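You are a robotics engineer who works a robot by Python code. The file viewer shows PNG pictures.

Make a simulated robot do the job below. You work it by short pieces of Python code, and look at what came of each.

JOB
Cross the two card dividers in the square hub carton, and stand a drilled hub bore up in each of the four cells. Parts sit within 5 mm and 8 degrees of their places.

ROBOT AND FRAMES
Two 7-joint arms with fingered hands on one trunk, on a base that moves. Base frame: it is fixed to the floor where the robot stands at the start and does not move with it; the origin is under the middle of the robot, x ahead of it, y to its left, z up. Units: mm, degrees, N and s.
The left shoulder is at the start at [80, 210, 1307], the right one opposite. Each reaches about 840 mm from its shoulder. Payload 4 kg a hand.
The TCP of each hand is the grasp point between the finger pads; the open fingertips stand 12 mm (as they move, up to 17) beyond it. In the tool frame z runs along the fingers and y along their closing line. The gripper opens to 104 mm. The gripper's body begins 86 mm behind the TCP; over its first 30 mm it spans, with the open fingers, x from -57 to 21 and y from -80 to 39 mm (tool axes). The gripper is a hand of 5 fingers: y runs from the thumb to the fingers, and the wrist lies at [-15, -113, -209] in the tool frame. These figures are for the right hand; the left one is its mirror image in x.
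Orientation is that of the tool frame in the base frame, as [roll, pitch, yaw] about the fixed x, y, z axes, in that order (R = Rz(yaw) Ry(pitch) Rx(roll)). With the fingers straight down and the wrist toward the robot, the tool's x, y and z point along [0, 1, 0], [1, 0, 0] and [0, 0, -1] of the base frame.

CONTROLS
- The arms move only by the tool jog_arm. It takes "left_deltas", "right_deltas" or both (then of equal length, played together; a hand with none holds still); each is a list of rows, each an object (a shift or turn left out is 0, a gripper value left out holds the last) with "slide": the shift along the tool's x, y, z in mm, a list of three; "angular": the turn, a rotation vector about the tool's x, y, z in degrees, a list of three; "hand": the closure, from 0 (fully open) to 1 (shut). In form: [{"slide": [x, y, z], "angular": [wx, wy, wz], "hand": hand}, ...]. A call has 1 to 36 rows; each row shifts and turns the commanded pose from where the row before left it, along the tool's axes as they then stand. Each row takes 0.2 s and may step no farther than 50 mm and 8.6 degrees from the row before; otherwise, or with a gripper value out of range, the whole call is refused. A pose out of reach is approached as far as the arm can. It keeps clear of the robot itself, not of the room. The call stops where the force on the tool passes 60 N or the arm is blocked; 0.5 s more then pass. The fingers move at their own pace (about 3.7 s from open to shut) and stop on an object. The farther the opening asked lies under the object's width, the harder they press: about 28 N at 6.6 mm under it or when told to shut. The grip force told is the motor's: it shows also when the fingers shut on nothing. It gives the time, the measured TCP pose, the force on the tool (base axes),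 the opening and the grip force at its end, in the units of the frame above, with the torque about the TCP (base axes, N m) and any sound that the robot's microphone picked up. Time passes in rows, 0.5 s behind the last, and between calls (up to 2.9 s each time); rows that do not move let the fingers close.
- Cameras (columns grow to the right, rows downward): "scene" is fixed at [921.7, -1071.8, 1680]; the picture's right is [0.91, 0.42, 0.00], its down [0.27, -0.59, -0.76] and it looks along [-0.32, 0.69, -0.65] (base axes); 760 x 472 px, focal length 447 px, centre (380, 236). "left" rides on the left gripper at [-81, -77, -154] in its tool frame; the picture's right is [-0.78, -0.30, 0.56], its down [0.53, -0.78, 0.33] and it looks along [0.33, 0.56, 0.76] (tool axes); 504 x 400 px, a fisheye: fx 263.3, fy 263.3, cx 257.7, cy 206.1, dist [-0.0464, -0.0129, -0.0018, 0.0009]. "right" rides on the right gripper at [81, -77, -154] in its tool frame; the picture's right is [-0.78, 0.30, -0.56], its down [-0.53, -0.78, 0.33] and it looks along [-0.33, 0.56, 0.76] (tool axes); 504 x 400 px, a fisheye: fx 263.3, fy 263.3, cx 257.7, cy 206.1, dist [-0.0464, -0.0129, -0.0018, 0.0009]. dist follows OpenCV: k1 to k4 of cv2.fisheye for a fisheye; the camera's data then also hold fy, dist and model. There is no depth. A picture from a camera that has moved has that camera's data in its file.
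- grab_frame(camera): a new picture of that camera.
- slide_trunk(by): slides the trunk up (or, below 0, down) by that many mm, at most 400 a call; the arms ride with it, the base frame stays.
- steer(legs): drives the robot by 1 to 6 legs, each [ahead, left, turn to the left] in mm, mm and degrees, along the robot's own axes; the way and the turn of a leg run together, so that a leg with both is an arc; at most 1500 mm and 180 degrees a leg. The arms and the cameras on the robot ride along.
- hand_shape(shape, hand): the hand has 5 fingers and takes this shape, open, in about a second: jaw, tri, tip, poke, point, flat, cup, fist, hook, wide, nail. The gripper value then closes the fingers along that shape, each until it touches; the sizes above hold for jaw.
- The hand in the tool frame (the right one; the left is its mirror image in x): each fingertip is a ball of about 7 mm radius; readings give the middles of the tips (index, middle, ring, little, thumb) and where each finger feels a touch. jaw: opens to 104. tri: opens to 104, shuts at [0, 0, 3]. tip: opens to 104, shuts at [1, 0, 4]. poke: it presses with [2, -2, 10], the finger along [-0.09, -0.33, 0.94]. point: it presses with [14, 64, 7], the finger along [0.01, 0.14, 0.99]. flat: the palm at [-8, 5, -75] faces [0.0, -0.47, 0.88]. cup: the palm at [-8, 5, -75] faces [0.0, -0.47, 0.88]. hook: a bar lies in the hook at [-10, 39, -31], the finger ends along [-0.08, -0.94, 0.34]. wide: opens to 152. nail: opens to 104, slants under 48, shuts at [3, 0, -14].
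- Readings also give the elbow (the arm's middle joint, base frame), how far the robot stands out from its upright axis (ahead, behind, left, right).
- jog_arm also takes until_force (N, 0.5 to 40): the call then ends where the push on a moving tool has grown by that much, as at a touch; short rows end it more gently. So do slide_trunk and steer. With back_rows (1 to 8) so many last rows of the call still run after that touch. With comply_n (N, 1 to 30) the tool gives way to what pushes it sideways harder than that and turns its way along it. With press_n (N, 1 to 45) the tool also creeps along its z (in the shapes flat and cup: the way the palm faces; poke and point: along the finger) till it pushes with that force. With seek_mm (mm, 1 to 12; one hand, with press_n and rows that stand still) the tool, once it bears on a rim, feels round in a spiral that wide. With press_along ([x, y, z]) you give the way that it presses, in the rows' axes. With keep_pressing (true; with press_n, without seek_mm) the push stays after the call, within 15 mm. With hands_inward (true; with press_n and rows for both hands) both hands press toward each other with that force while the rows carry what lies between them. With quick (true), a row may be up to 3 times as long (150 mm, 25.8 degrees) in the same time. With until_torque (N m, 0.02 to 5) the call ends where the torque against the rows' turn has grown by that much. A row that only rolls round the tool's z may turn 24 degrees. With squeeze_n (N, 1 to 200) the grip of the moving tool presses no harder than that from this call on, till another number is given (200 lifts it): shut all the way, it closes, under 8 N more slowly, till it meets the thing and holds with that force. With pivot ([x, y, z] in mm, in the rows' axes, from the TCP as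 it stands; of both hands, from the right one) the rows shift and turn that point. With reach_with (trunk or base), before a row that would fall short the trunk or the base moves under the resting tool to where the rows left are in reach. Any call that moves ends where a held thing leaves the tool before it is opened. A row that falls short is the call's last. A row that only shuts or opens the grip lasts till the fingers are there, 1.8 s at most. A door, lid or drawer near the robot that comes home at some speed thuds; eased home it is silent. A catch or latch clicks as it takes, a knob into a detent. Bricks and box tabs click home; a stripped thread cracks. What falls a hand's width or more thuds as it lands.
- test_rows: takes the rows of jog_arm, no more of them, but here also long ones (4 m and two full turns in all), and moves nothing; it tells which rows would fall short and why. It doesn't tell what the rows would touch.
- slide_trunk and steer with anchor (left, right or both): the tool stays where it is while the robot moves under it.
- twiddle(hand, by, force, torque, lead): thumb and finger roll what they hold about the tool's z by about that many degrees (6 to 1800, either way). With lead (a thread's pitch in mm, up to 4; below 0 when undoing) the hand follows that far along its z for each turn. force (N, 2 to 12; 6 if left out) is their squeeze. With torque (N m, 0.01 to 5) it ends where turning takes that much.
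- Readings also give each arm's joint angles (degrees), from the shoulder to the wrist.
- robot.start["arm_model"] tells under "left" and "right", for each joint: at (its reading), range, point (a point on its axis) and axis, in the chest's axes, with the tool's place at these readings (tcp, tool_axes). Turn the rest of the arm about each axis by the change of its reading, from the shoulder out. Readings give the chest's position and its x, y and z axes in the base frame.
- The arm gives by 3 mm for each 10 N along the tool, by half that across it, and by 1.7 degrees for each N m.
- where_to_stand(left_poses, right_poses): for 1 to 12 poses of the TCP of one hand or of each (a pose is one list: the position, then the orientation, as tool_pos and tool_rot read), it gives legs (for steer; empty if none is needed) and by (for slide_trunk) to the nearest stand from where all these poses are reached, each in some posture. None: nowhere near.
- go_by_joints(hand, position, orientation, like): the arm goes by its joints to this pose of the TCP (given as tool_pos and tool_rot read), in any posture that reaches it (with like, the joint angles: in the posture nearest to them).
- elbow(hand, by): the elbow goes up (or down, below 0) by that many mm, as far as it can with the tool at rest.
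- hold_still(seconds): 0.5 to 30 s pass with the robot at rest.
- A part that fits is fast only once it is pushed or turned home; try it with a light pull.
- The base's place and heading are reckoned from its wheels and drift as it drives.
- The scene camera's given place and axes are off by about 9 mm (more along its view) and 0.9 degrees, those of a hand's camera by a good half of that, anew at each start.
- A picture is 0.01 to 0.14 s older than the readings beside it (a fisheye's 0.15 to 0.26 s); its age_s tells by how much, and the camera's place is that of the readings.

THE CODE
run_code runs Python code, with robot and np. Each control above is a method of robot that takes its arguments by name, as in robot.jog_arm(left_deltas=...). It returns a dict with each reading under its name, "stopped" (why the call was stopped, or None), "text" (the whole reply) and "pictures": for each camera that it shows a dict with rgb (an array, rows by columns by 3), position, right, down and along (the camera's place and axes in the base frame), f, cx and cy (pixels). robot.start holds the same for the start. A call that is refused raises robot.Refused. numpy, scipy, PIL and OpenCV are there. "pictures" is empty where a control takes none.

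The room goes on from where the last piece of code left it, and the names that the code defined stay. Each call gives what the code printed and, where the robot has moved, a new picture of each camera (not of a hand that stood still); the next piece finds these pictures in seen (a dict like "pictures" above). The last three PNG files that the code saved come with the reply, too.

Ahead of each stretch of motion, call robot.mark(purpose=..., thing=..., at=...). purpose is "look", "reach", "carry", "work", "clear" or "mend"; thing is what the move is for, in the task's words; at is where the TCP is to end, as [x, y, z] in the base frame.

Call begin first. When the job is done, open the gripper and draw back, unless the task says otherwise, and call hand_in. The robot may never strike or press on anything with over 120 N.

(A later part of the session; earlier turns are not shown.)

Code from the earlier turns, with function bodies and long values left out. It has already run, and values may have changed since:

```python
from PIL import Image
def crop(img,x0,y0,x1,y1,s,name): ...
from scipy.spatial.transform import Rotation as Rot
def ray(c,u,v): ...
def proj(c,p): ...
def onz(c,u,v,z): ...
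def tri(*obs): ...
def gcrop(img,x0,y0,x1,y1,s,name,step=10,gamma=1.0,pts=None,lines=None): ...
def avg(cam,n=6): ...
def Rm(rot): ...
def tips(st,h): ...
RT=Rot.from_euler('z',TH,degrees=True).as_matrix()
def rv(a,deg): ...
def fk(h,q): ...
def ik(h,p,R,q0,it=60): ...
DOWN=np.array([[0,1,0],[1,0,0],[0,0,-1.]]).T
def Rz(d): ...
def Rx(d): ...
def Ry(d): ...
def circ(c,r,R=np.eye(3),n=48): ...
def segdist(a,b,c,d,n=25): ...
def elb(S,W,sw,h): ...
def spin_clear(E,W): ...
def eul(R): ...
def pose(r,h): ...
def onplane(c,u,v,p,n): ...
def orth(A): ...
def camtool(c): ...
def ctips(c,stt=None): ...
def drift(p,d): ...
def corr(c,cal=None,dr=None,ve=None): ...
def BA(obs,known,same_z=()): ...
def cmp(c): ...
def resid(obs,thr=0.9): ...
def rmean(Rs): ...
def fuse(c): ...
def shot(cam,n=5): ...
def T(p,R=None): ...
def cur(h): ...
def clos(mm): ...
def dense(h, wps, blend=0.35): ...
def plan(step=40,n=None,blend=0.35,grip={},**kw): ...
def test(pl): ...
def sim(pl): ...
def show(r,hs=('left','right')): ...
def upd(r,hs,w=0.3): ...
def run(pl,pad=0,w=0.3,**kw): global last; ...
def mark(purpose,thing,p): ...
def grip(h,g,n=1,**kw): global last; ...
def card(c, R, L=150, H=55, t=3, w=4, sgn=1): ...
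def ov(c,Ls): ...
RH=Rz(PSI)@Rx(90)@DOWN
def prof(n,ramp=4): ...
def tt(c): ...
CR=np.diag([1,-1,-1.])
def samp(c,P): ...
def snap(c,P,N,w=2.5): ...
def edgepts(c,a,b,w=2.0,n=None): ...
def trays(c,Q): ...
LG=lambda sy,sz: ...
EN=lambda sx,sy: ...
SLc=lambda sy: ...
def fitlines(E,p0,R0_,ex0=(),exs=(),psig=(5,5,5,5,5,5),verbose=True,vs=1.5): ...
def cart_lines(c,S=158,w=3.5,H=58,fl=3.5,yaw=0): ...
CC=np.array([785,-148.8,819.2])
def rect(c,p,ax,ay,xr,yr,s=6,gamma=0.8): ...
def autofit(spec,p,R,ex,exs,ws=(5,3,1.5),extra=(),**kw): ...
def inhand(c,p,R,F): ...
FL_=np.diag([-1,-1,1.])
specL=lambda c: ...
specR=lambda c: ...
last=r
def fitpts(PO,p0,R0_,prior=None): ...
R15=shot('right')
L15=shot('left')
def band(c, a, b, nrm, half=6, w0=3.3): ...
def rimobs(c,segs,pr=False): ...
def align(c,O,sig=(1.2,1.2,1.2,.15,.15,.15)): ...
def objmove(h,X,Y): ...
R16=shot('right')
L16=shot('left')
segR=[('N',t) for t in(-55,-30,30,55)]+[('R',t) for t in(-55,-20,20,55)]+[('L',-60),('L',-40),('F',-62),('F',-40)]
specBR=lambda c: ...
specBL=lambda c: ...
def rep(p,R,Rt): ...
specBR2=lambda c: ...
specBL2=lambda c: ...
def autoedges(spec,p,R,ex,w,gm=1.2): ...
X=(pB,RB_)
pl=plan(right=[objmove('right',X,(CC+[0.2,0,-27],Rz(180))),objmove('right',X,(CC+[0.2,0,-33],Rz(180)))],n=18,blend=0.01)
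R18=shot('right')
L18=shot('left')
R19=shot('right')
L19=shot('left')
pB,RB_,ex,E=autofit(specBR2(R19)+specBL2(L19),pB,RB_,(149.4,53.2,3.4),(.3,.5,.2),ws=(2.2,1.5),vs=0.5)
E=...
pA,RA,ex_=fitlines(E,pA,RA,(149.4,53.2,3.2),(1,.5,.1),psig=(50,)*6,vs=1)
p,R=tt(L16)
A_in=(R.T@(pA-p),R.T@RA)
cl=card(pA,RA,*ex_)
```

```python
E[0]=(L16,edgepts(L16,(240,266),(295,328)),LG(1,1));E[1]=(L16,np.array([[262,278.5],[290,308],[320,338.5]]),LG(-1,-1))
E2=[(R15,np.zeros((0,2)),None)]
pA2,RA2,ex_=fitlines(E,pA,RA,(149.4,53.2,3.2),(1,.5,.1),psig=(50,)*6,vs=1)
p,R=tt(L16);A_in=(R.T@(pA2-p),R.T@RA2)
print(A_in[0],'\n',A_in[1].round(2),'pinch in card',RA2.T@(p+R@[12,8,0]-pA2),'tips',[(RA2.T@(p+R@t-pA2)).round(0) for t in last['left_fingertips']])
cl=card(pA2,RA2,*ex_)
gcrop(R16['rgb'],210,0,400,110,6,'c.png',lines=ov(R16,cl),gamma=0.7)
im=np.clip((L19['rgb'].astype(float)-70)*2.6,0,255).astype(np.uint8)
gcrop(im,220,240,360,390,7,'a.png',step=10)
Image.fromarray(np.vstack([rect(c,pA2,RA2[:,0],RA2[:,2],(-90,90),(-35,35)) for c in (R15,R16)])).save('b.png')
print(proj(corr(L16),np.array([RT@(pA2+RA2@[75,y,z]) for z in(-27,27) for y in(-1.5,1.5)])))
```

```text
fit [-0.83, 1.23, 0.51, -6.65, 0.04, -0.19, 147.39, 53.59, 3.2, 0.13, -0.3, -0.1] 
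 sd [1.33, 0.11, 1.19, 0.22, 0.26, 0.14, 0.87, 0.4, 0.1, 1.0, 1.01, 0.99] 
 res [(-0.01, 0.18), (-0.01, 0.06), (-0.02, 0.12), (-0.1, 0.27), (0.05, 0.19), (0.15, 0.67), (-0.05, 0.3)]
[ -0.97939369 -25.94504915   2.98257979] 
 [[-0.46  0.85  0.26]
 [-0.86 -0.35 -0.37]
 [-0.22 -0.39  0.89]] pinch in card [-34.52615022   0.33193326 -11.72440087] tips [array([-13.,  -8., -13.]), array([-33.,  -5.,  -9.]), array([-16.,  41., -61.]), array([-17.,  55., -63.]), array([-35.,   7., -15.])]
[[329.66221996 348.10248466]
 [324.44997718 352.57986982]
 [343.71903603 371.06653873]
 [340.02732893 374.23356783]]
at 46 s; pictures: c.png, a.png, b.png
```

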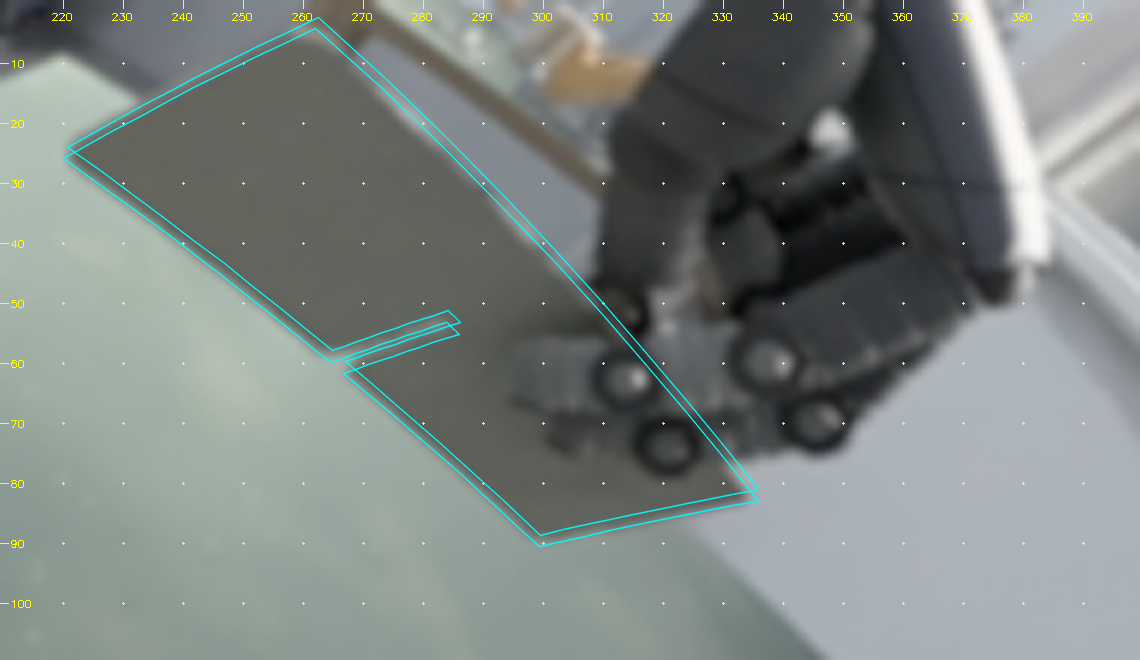

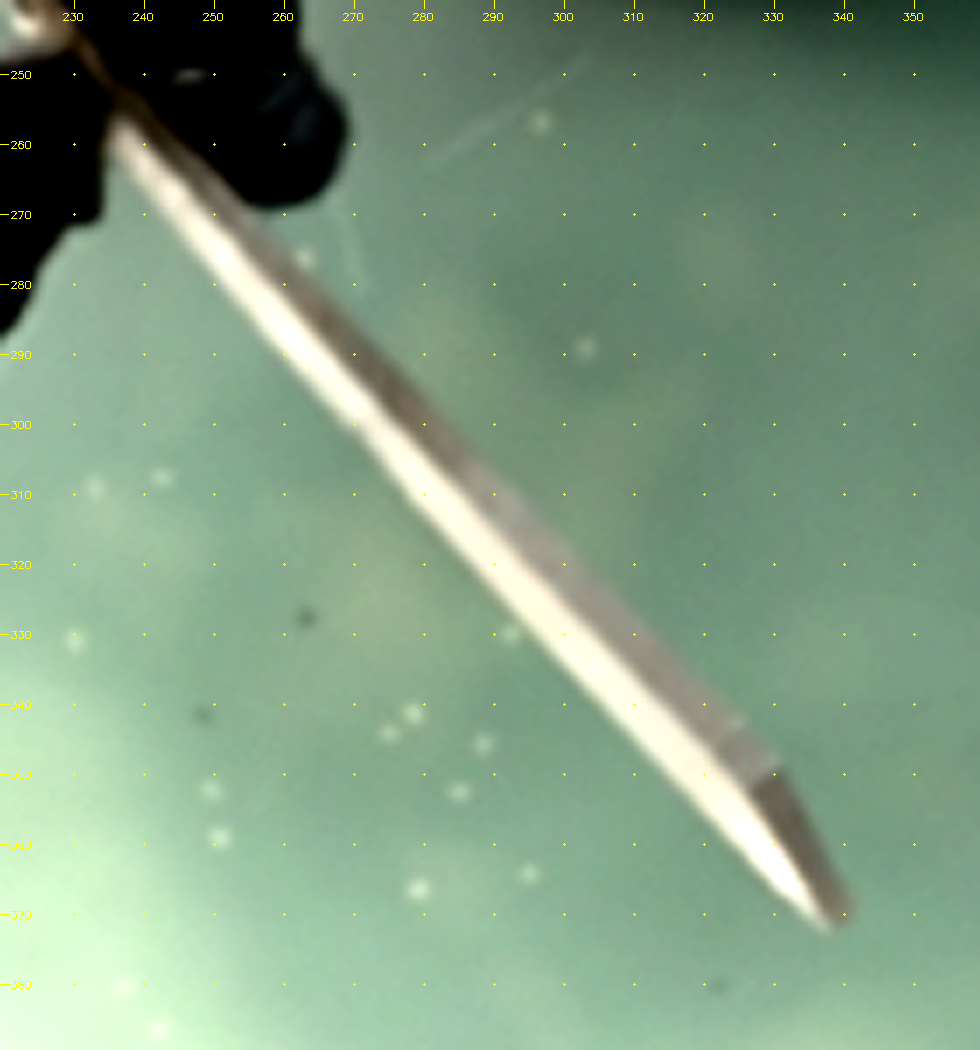

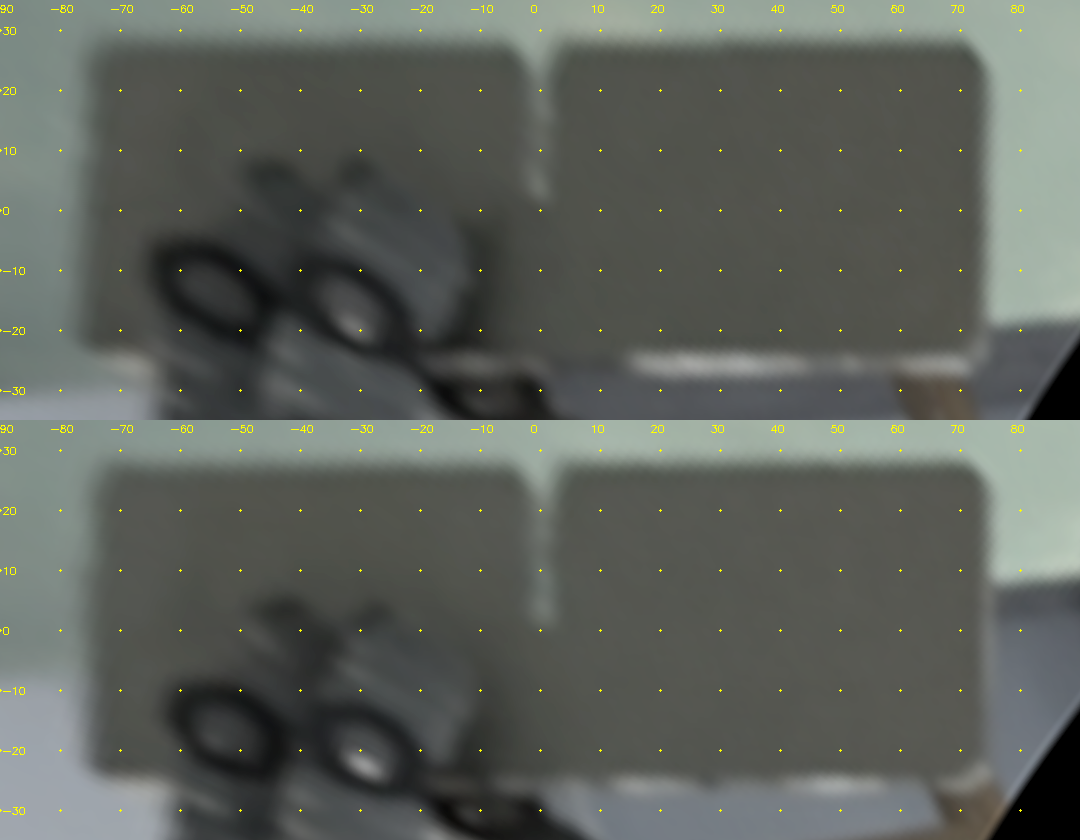

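```python
Rc=RH@CR;pcA=np.array([735,-105,1025.])
RLb=Rc@A_in[1].T;pLb=pcA-RLb@A_in[0]
gR=pcA+Rc@[30,0,17]
pr,Rr=cur('right');pl_,Rl=cur('left')
pl=plan(right=[(pr+[0,0,80],Rr),([770,-225,1020],Rz(45)@Rx(50)@DOWN),(gR-RH[:,2]*55,RH)],left=[([715,0,1010],rmean([Rl,RLb])),(pLb,RLb)],grip={'right':clos(30)})
sim(pl);test(pl)
for (p,R),(p2,R2_) in zip(pl['left'][1],pl['right'][1]):
    C=np.vstack(card(p+R@A_in[0],R@A_in[1]));print(p.round(0),C.min(0).round(0),C.max(0).round(0),p2.round(0),round(np.linalg.norm(C-p2,axis=1).min()))
```

```text
right 23 rows q [ 23.  13.  20.  98.  84. -86.  20.] elbow [ 435. -322.  921.] wrist [ 698. -406. 1040.] spindle 103 err 0.3
left 23 rows q [-40.  33.  11.  92.  13. -83. 117.] elbow [335.   5. 954.] wrist [ 572.   10. 1140.] spindle 538 err 0.0
every row is in reach
left fingertips at the last pose, as now bent (base frame): [[743.0, 68.0, 1012.0], [742.0, 63.0, 993.0], [676.0, 89.0, 1009.0], [664.0, 84.0, 1007.0], [729.0, 63.0, 990.0]]
right fingertips at the last pose, as now bent (base frame): [[783.0, -1.0, 1063.0], [784.0, -2.0, 1046.0], [793.0, -65.0, 1030.0], [795.0, -71.0, 1019.0], [759.0, -17.0, 1055.0]]
[731.  50. 931.] [630.   5. 886.] [780.  91. 970.] [ 762. -146.  813.] 229
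[730.  48. 934.] [630.   2. 888.] [778.  89. 975.] [ 762. -146.  828.] 221
[729.  44. 940.] [630.  -3. 891.] [776.  84. 983.] [ 762. -146.  852.] 209
[727.  40. 947.] [631.  -9. 896.] [772.  78. 995.] [ 762. -147.  882.] 197
[726.  34. 955.] [633. -18. 901.] [ 768.   72. 1008.] [ 763. -154.  901.] 191
[724.  29. 964.] [636. -30. 907.] [ 763.   69. 1021.] [ 764. -162.  915.] 189
[722.  24. 972.] [639. -41. 913.] [ 759.   66. 1034.] [ 765. -170.  929.] 186
[721.  18. 981.] [643. -51. 919.] [ 754.   62. 1048.] [ 765. -179.  943.] 184
[719.  13. 989.] [647. -60. 925.] [ 749.   58. 1060.] [ 766. -187.  957.] 182
[719.   7. 995.] [652. -69. 930.] [ 744.   52. 1071.] [ 767. -195.  971.] 179
[ 718.    0. 1000.] [658. -77. 935.] [ 740.   45. 1080.] [ 768. -204.  984.] 175
[ 719.   -7. 1004.] [665. -85. 938.] [ 737.   36. 1088.] [ 768. -210.  997.] 169
[ 720.  -16. 1007.] [673. -93. 940.] [ 734.   27. 1094.] [ 768. -214. 1008.] 161
[ 721.  -24. 1008.] [ 681. -100.  942.] [ 732.   16. 1098.] [ 768. -215. 1018.] 151
[ 724.  -34. 1007.] [ 690. -107.  942.] [ 731.    4. 1100.] [ 766. -213. 1026.] 137
[ 726.  -43. 1007.] [ 700. -114.  942.] [ 730.   -9. 1101.] [ 765. -208. 1031.] 122
[ 729.  -53. 1006.] [ 708. -119.  943.] [ 729.  -22. 1102.] [ 762. -202. 1036.] 106
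[ 731.  -63. 1005.] [ 715. -123.  944.] [ 731.  -36. 1103.] [ 760. -195. 1041.] 90
[ 734.  -72. 1004.] [ 719. -127.  946.] [ 735.  -50. 1102.] [ 758. -188. 1046.] 74
[ 736.  -81. 1004.] [ 723. -129.  948.] [ 739.  -62. 1102.] [ 756. -182. 1050.] 61
[ 737.  -87. 1003.] [ 725. -131.  949.] [ 741.  -71. 1101.] [ 755. -178. 1053.] 52
[ 738.  -90. 1003.] [ 726. -132.  950.] [ 743.  -76. 1100.] [ 754. -175. 1054.] 46
[ 739.  -92. 1003.] [ 726. -132.  950.] [ 744.  -78. 1100.] [ 754. -175. 1055.] 45
at 46 s; pictures: scene
```

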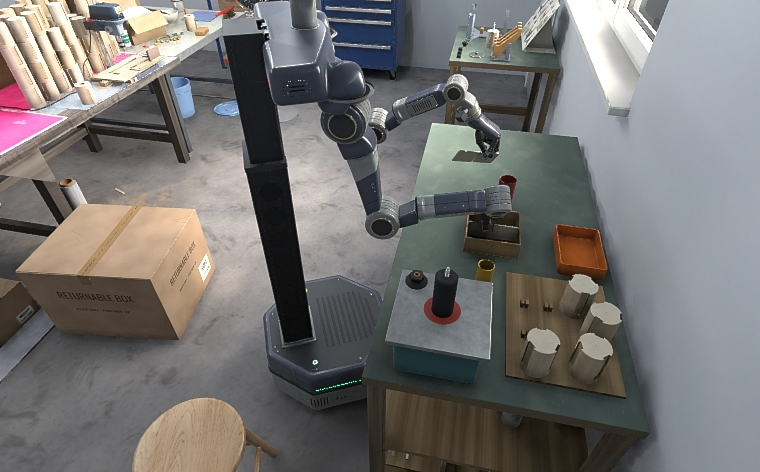

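```python
pcA=np.array([700,-25,1025.])
RLb=Rc@A_in[1].T;pLb=pcA-RLb@A_in[0]
gR=pcA+Rc@[30,0,17]
mark('mend','card divider',gR)
pl=plan(right=[(pr+[0,0,90],Rr),([745,-165,1010],Rz(45)@Rx(50)@DOWN),(gR-RH[:,2]*45,RH)],left=[([708,30,1005],rmean([Rl,RLb])),(pLb,RLb)],grip={'right':clos(30)})
sim(pl);t=robot.test_rows(**{h+'_deltas':v[0] for h,v in pl.items()})['text'];print(t)
print(min(round(np.linalg.norm(np.vstack(card(p+R@A_in[0],R@A_in[1]))-p2,axis=1).min()) for (p,R),(p2,R2_) in zip(pl['left'][1],pl['right'][1])))
if t.startswith('every row'):
    r=run(pl)
    R20=shot('right');L20=shot('left')
    p,R=tt(L20);pA,RA=p+R@A_in[0],R@A_in[1];cl=card(pA,RA,149,53.5,3.2)
    gcrop(R20['rgb'],150,180,320,350,6,'a.png',lines=ov(R20,cl),gamma=0.6)
    gcrop(L20['rgb'],190,190,390,390,5,'b.png',lines=ov(L20,cl),gamma=0.8,pts=proj(corr(L20),ctips(R20)))
```

```text
right 23 rows q [  1.   4.  24. 107.  80. -68.  22.] elbow [ 386. -325.  917.] wrist [ 661. -316. 1040.] spindle 164 err 0.0
left 23 rows q [-31.  28.  15. 100.  21. -90. 108.] elbow [318.  28. 944.] wrist [ 537.   90. 1140.] spindle 587 err 0.0
every row is in reach
left fingertips at the last pose, as now bent (base frame): [[692.0, 139.0, 1012.0], [690.0, 135.0, 993.0], [625.0, 160.0, 1009.0], [613.0, 155.0, 1007.0], [677.0, 134.0, 989.0]]
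right fingertips at the last pose, as now bent (base frame): [[727.0, 78.0, 1062.0], [728.0, 77.0, 1045.0], [737.0, 14.0, 1030.0], [739.0, 8.0, 1019.0], [703.0, 63.0, 1054.0]]
35
t 51.5 stopped None chest z 1218.2
right pos [ 717.5  -85.4 1053.9] trk [ 716.   -84.9 1055. ] drot [ 0.1 -0.2  0.1] F [0.6 0.2 0.1] M [ 0.01 -0.   -0.01] open 30.6 gf 0.1 
   q [16.5, 3.2, 8.2, 107.2, 80.7, -67.1, 21.9] elb [ 385. -330.  915.] tips [[7.8, 22.2, 4.4], [-8.7, 22.6, 4.3], [-0.9, -22.9, 3.7]]
left pos [ 704.5  -11.5 1002.6] trk [ 703.7  -11.6 1002.9] drot [ 0.2 -0.4  0. ] F [ 0.1  0.2 -0.4] M [ 0.02 -0.   -0.01] open 0.0 gf 21.9 
   q [-30.9, 27.6, 14.8, 100.7, 20.9, -89.6, 107.4] elb [318.  29. 942.] tips [[-5.8, -7.2, -2.8], [6.9, 7.6, 4.1], [16.9, 7.8, -5.3]]
  * left_touch [None, [11.2, 6.5, 2.7], None, None, [12.4, 10.2, -3.2]]
  * left joints allow a turn about the tool's z of [70.0, -80.0]
  * right joints allow a turn about the tool's z of [180.0, -170.0]
at 51 s; pictures: scene, right, left, a.png, b.png
```

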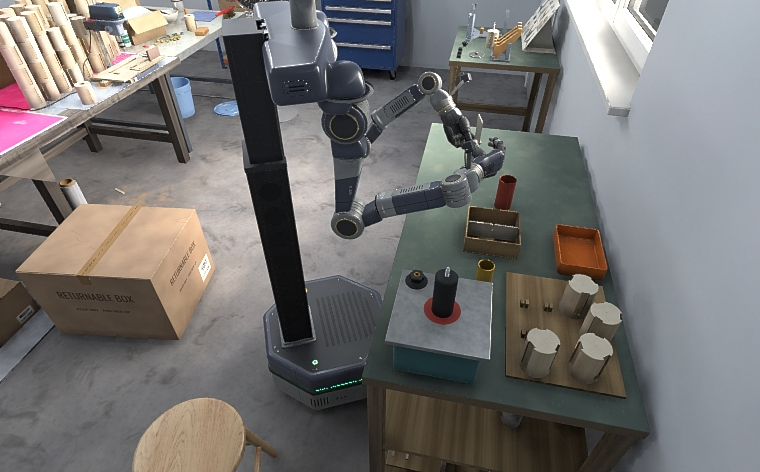

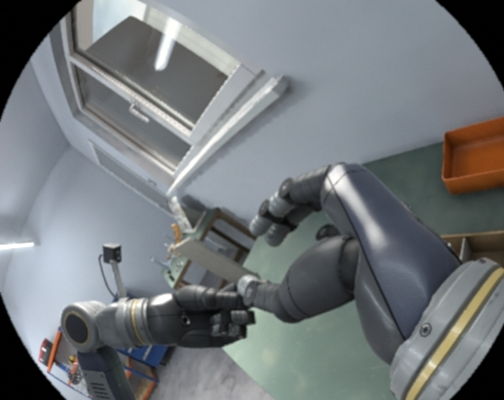

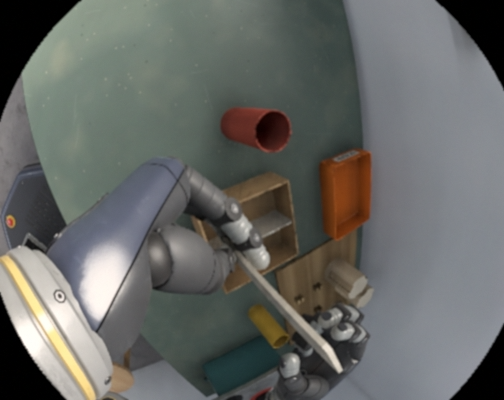

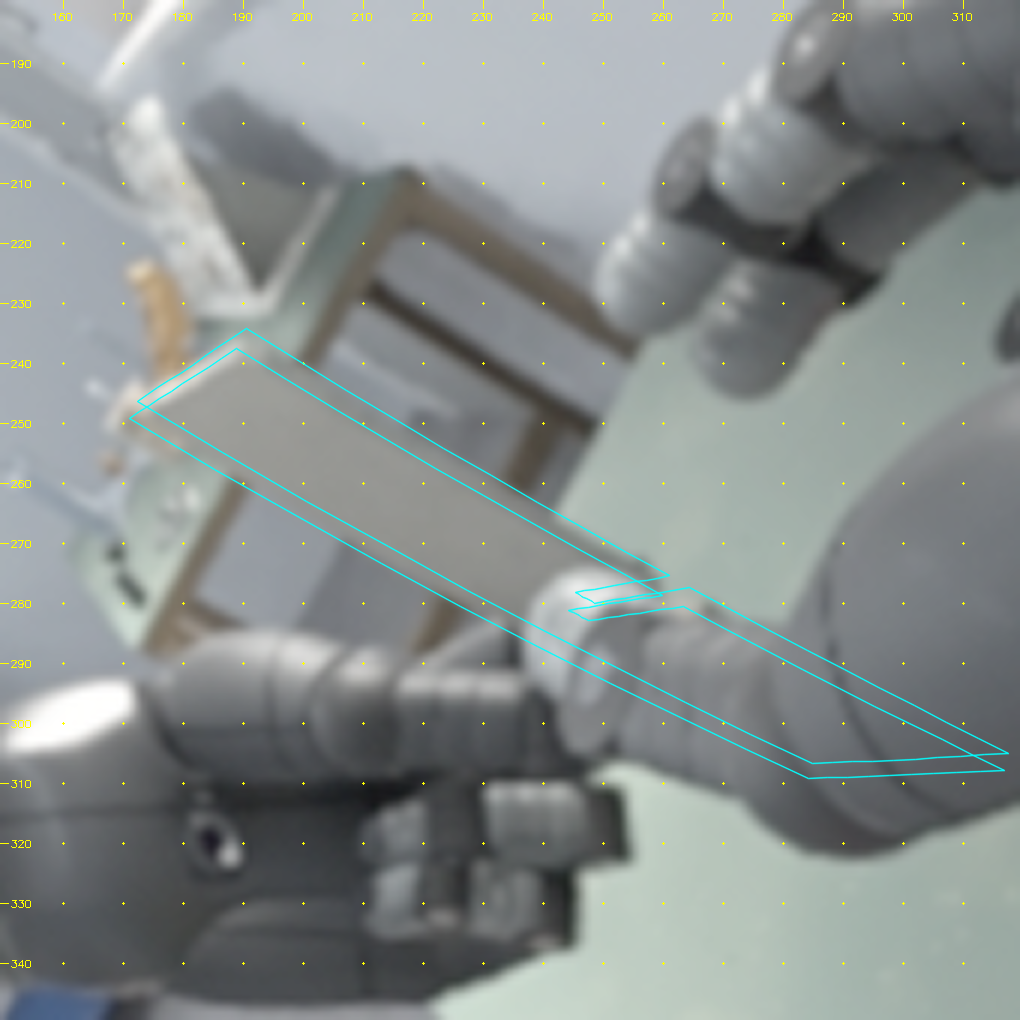

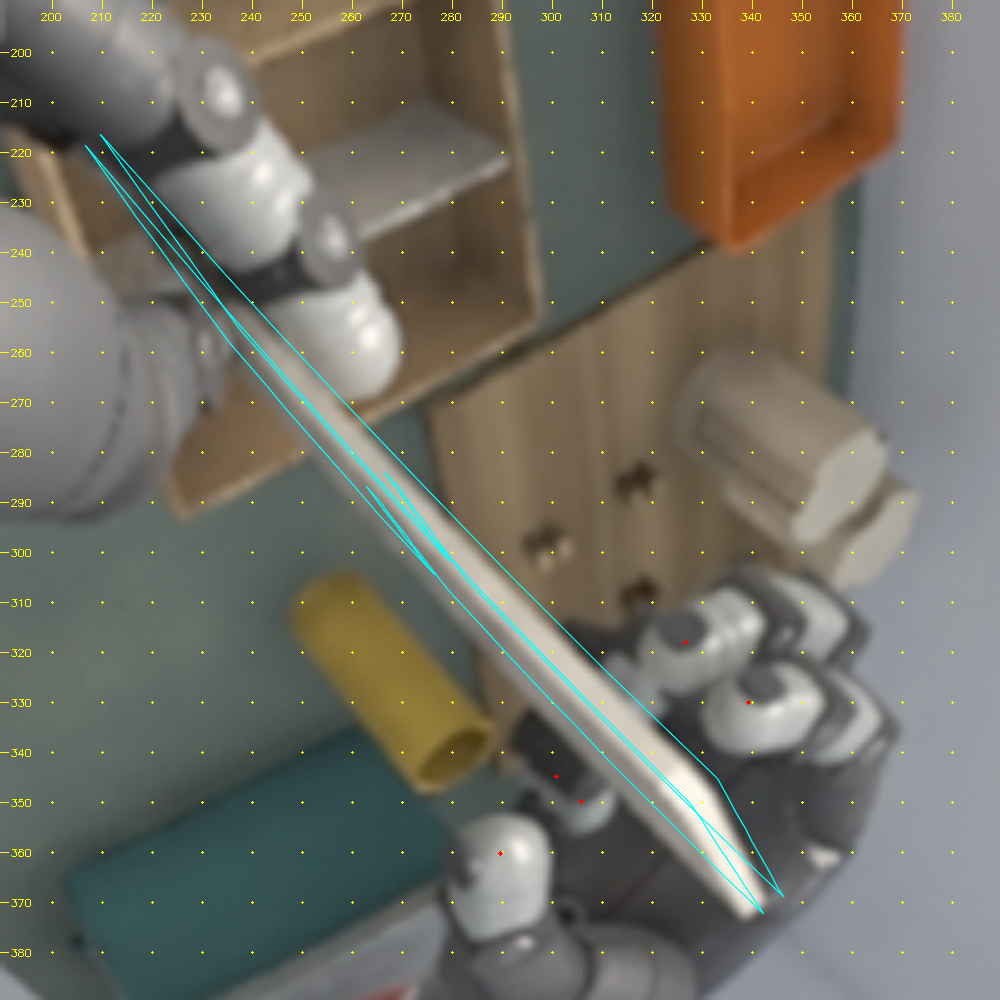

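```python
NATR=Rot.from_rotvec(np.radians([5,0,-3])).as_matrix()@CR
gR=pA+RA@[30,-0.3,14];RR=RA@NATR.T
pl=plan(right=[(gR+RA[:,2]*25,RR),(gR,RR)],grip={'right':clos(18)},step=16)
r=run(pl,until_force=3)
if not r['stopped']:
    r=grip('right',1.0,n=3,squeeze_n=13)
R21=shot('right');L21=shot('left')
gcrop(R21['rgb'],150,180,320,350,6,'a.png',lines=ov(R21,cl),gamma=0.6)
```

```text
t 54.0 stopped None chest z 1218.2
right pos [ 703.   -40.3 1053.7] trk [ 704.8  -39.2 1055.5] drot [-0.2 -0.3  0.4] F [ 0.7 -0.  -0.4] M [-0.01  0.01  0.01] open 18.3 gf 0.1 
   q [10.0, -1.2, 2.0, 112.6, 70.0, -52.2, 30.6] elb [ 364. -337.  917.] tips [[8.9, 16.8, 4.2], [-8.8, 15.7, 3.3], [-0.4, -17.2, 3.9]]
  * left_touch [None, [10.7, 6.1, 3.4], None, None, [13.1, 10.3, -3.0]]
  * right joints allow a turn about the tool's z of [140.0, -190.0]
t 56.1 stopped None chest z 1218.2
right pos [ 703.1  -40.6 1053.6] trk [ 704.2  -39.5 1055. ] drot [-0.2 -0.1  0.3] F [ 0.2 -0.2 -0.6] M [-0.01 -0.03  0.  ] open 0.0 gf 12.9 
   q [10.1, -1.2, 2.0, 112.6, 70.0, -52.2, 30.6] elb [ 364. -337.  917.] tips [[9.4, 5.7, 2.2], [-7.7, 5.9, 3.8], [-0.2, -7.1, 2.7]]
  * left_mean force [-0.52, -0.24, 0.02]
  * left_touch [None, [11.4, 5.5, 2.4], None, None, [12.6, 10.1, -3.7]]
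  * right_mean force [0.21, 0.09, 0.04]
  * right_touch [[8.2, 0.7, 2.7], [-7.9, 2.3, 3.9], None, None, [0.3, -2.2, 3.9]]
  * right joints allow a turn about the tool's z of [140.0, -190.0]
at 56 s; pictures: scene, right, a.png
```

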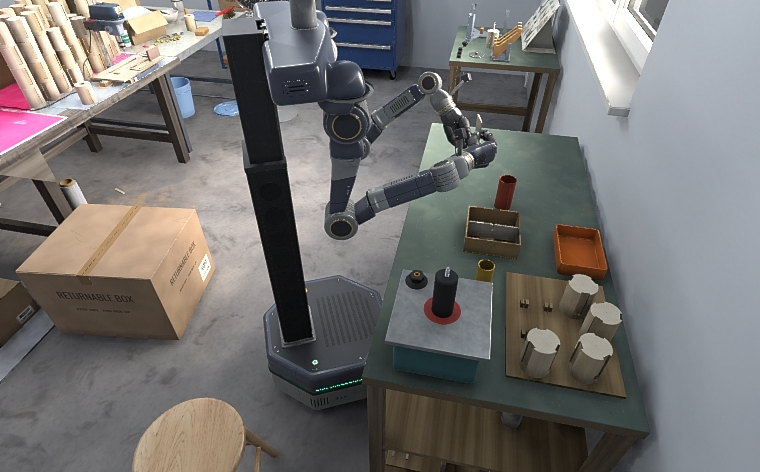

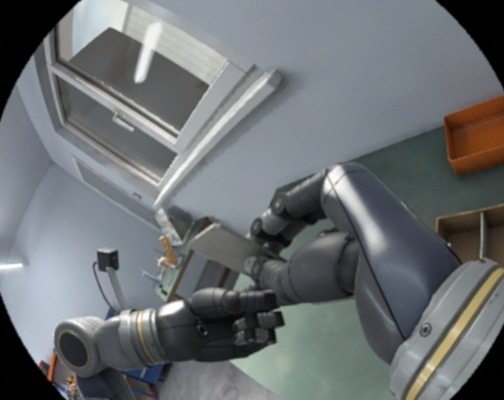

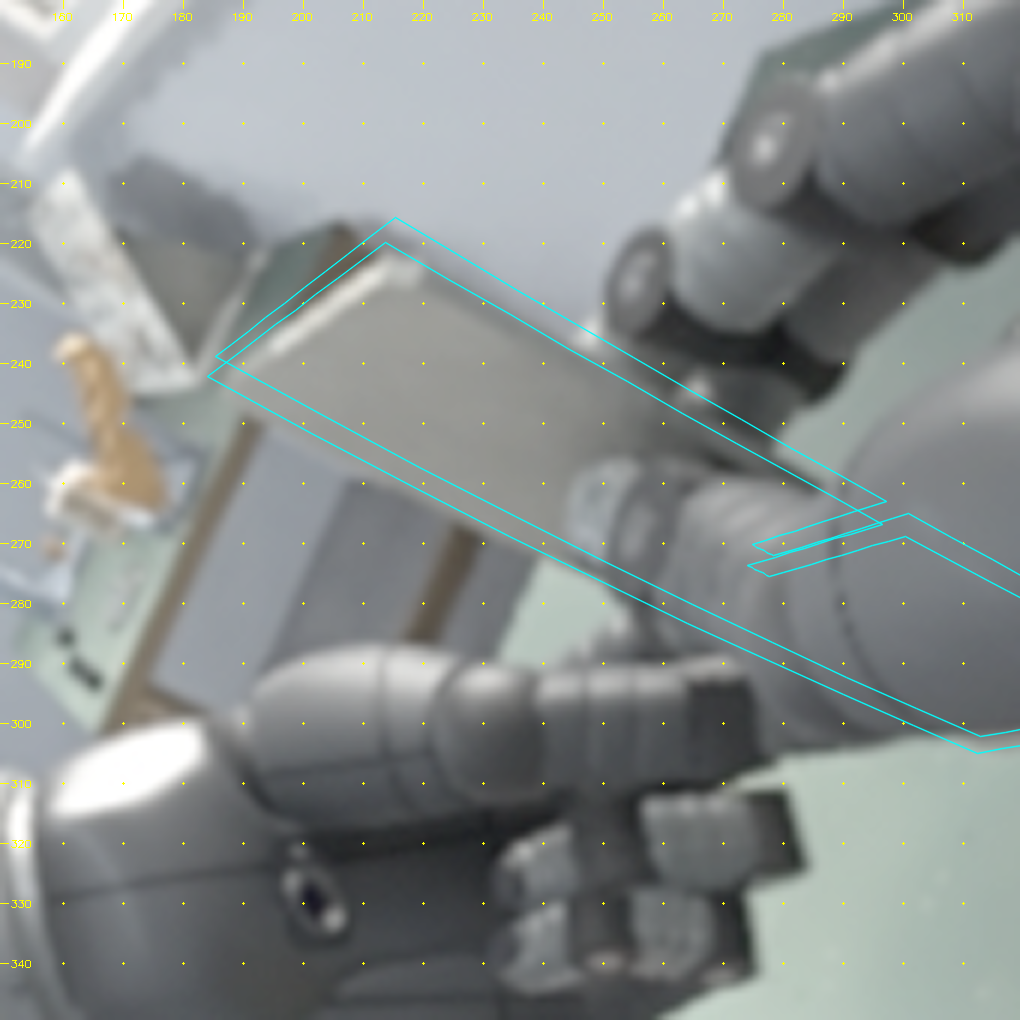

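```python
NATL=Rot.from_rotvec(np.radians([4,0,-2])).as_matrix()@FL_
pA2=pA+RA@[-2,0,0]
gL=pA2+RA@[-29,0,-16];RL=RA@NATL.T
mark('mend','card divider',gL)
def prof(n,ramp=None):
    ramp=ramp or RAMP
    k=np.arange(n)+0.5;v=np.minimum(1,np.minimum(k,n-k)/ramp);return np.cumsum(v)/v.sum()
RAMP=1.5
pl=plan(left=[(gL,RL)],grip={'left':(clos(26),2)},step=47);RAMP=4
t=robot.test_rows(left_deltas=pl['left'][0])['text'];print(t,len(pl['left'][0]))
if t.startswith('every row'):
    r=run(pl)
    R22=shot('right');L22=shot('left');cl=card(pA2,RA,149,53.5,3.2)
    gcrop(R22['rgb'],150,180,320,350,6,'a.png',lines=ov(R22,cl),gamma=0.6)
    gcrop(L22['rgb'],220,130,420,330,5,'b.png',lines=ov(L22,cl),gamma=0.8)
```

```text
every row is in reach
left fingertips at the last pose, as now bent (base frame): [[677.0, 136.0, 1001.0], [692.0, 138.0, 988.0], [648.0, 192.0, 970.0], [644.0, 196.0, 958.0], [689.0, 147.0, 978.0]] 10
t 59.2 stopped None chest z 1218.2
left pos [697.4 -10.4 995. ] trk [697.2 -10.1 994.6] drot [-0.1 -0.3  0.1] F [-0.4  0.4  0.1] M [-0.01 -0.03 -0.04] open 25.0 gf 0.2 
   q [-22.7, 13.5, 17.1, 83.4, 83.9, -56.0, 4.4] elb [246.  40. 922.] tips [[-9.3, 21.0, 3.4], [9.8, 20.1, 4.3], [0.0, -21.2, 2.7]]
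  * right_touch [[8.0, 0.5, 3.4], [-8.2, 0.0, 3.5], None, None, [1.2, -2.1, 2.6]]
  * left joints allow a turn about the tool's z of [100.0, -160.0]
at 59 s; pictures: scene, left, a.png, b.png
```

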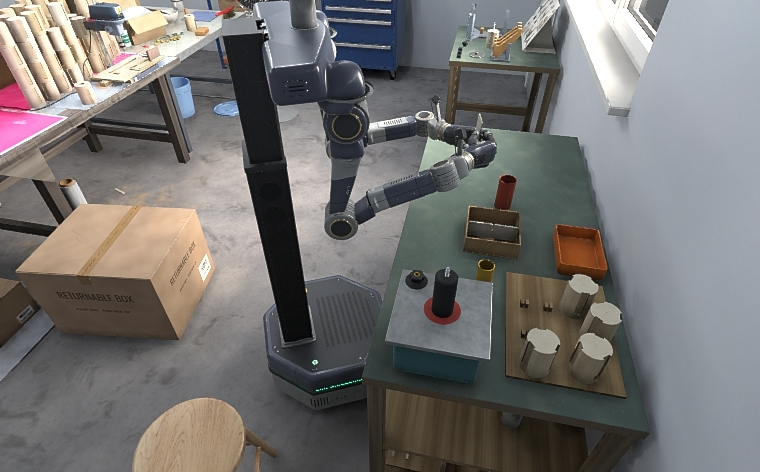

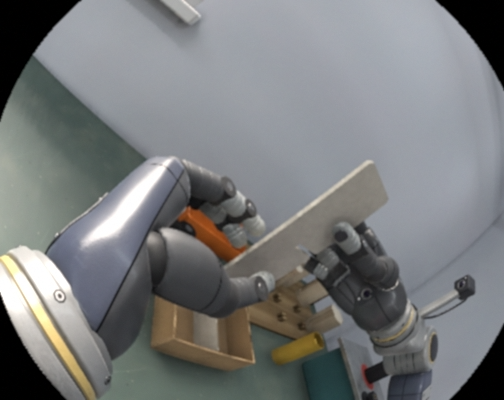

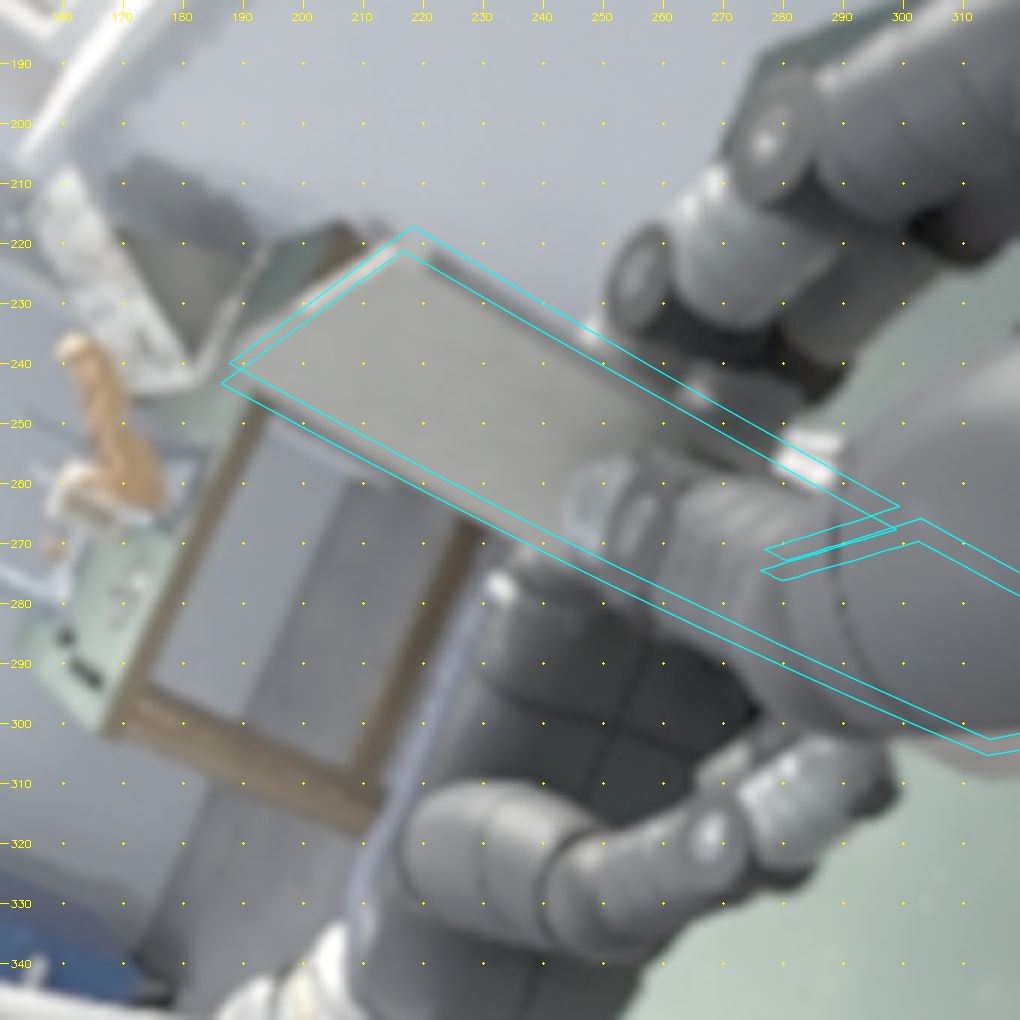

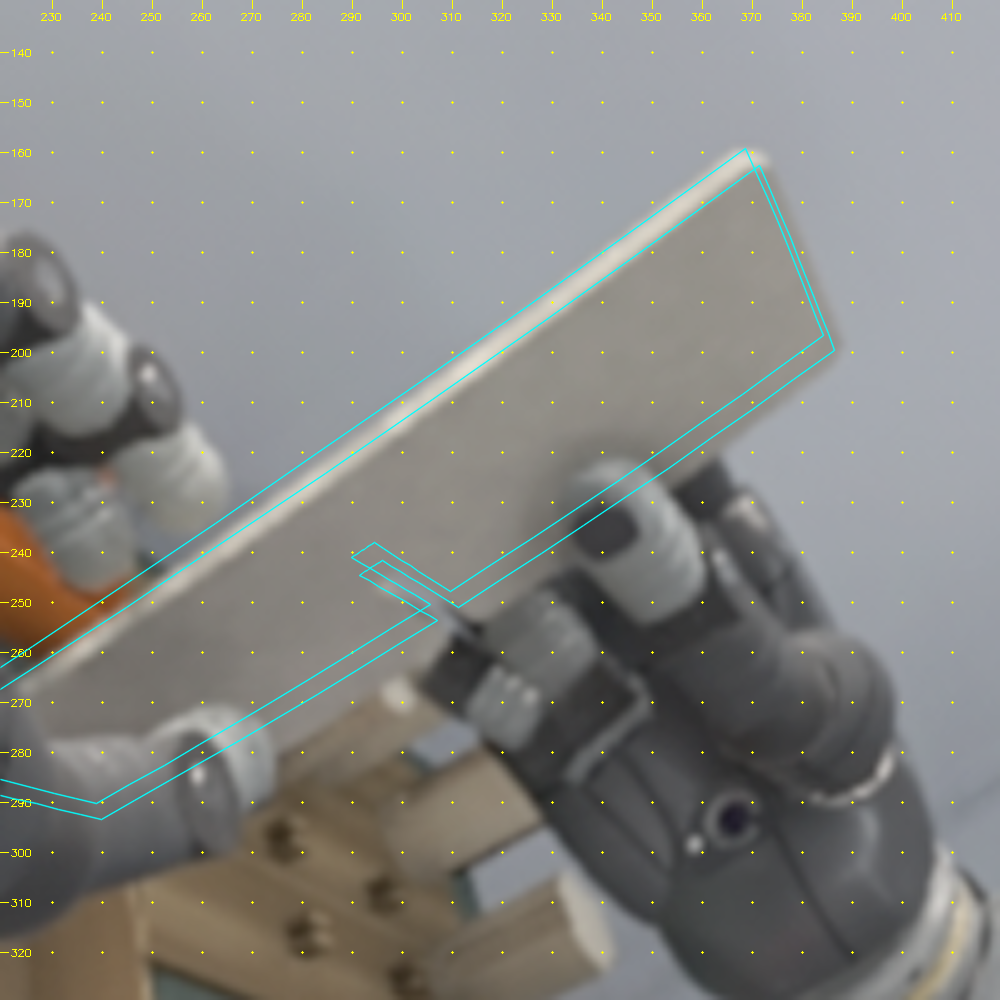

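```python
E=[(L22,edgepts(L22,(272,229),(364,161)),LG(-1,-1)),(L22,edgepts(L22,(250,250),(364,166.5),w=1.8),LG(1,-1)),(L22,np.vstack([edgepts(L22,(303,263.5),(307,260.5)),edgepts(L22,(357,225),(385,204))]),LG(1,1)),(L22,edgepts(L22,(376,168),(387,194)),EN(1,1)),
(R22,edgepts(R22,(223,220),(244,233)),LG(-1,1)),(R22,edgepts(R22,(194,248),(244,274)),LG(1,-1)),(R22,edgepts(R22,(195,232),(212,220)),EN(1,-1))]
pA,RA,ex_=fitlines(E,pA2,RA,(149,53.4,3.3),(.3,.4,.1),vs=1)
inhand(L22,pA,RA,FL_);p,R=tt(L22);print(RA.T@(p-pA))
```

```text
fit [1.6, 3.31, 0.37, -3.26, -0.49, -2.58, 149.0, 53.6, 3.28, 0.06, 0.24, 0.34] 
 sd [0.23, 0.57, 0.97, 0.25, 0.27, 0.22, 0.3, 0.27, 0.08, 0.93, 0.97, 0.27] 
 res [(0.03, 0.09), (-0.05, 0.1), (0.16, 0.57), (-0.0, 0.05), (0.01, 0.04), (-0.39, 1.06), (0.0, 0.11)]
in hand [-29.14  -4.03  14.82] [ 7.32  0.65 -4.81]
[-28.94552324  -4.55917886 -15.0421953 ]
at 59 s; pictures: none, as the robot has not moved
```

```python
p,R=cur('left')
RAMP=1
pl=plan(left=[(p+R@[0,-4.2,0],R@Rot.from_rotvec(np.radians([2,0,-2])).as_matrix())],grip={'left':1.0},n=2);RAMP=4
r=run(pl,pad=6,squeeze_n=11)
if sum(t is not None for t in r.get('left_touch',[]))>=3:
    mark('clear','card divider',cur('right')[0])
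    r=grip('right',clos(34),n=3)
L23=shot('left');R23=shot('right');cl=card(pA,RA,149,53.5,3.2)
gcrop(R23['rgb'],150,180,320,350,6,'a.png',lines=ov(R23,cl),gamma=0.6)
gcrop(L23['rgb'],220,130,420,330,5,'b.png',lines=ov(L23,cl),gamma=0.8)
```

```text
t 61.3 stopped None chest z 1218.2
left pos [692.6 -12.  994.8] trk [693.3 -11.6 994.5] drot [0.1 0.  0.3] F [ 0.4 -1.3  0.9] M [-0.01  0.03  0.  ] open 0.0 gf 10.7 
   q [-21.8, 14.0, 16.9, 83.8, 81.9, -58.6, 7.8] elb [249.  41. 922.] tips [[-8.3, 6.2, 5.0], [9.8, 6.2, 2.9], [0.0, -6.9, 3.5]]
  * left_mean force [0.23, 0.14, 0.07]
  * left_touch [[-10.1, 1.0, 4.2], [9.0, 0.4, 3.2], None, None, [-0.3, -1.7, 4.0]]
  * right_mean force [-0.15, -0.26, -0.06]
  * right_touch [[9.0, 0.7, 2.8], [-8.4, 1.2, 3.6], None, None, [1.7, -2.4, 2.8]]
  * left joints allow a turn about the tool's z of [100.0, -150.0]
t 63.1 stopped None chest z 1218.2
right pos [ 702.9  -40.4 1053.7] trk [ 704.1  -39.6 1054.8] drot [-0.1 -0.1  0.3] F [-0.5 -0.2 -0.5] M [ 0.01  0.03 -0.02] open 35.9 gf 0.1 
   q [10.1, -1.2, 2.0, 112.6, 70.0, -52.2, 30.6] elb [ 364. -337.  917.] tips [[8.9, 23.7, 4.1], [-9.6, 23.3, 3.6], [0.0, -25.4, 3.2]]
  * left_mean force [0.43, 0.14, 0.25]
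  * left_touch [[-8.9, -0.7, 3.5], [9.4, 1.8, 3.2], None, None, [1.6, -2.6, 2.8]]
  * right_mean force [-0.3, -0.18, -0.2]
  * right joints allow a turn about the tool's z of [140.0, -190.0]
at 63 s; pictures: scene, right, left, a.png, b.png
```

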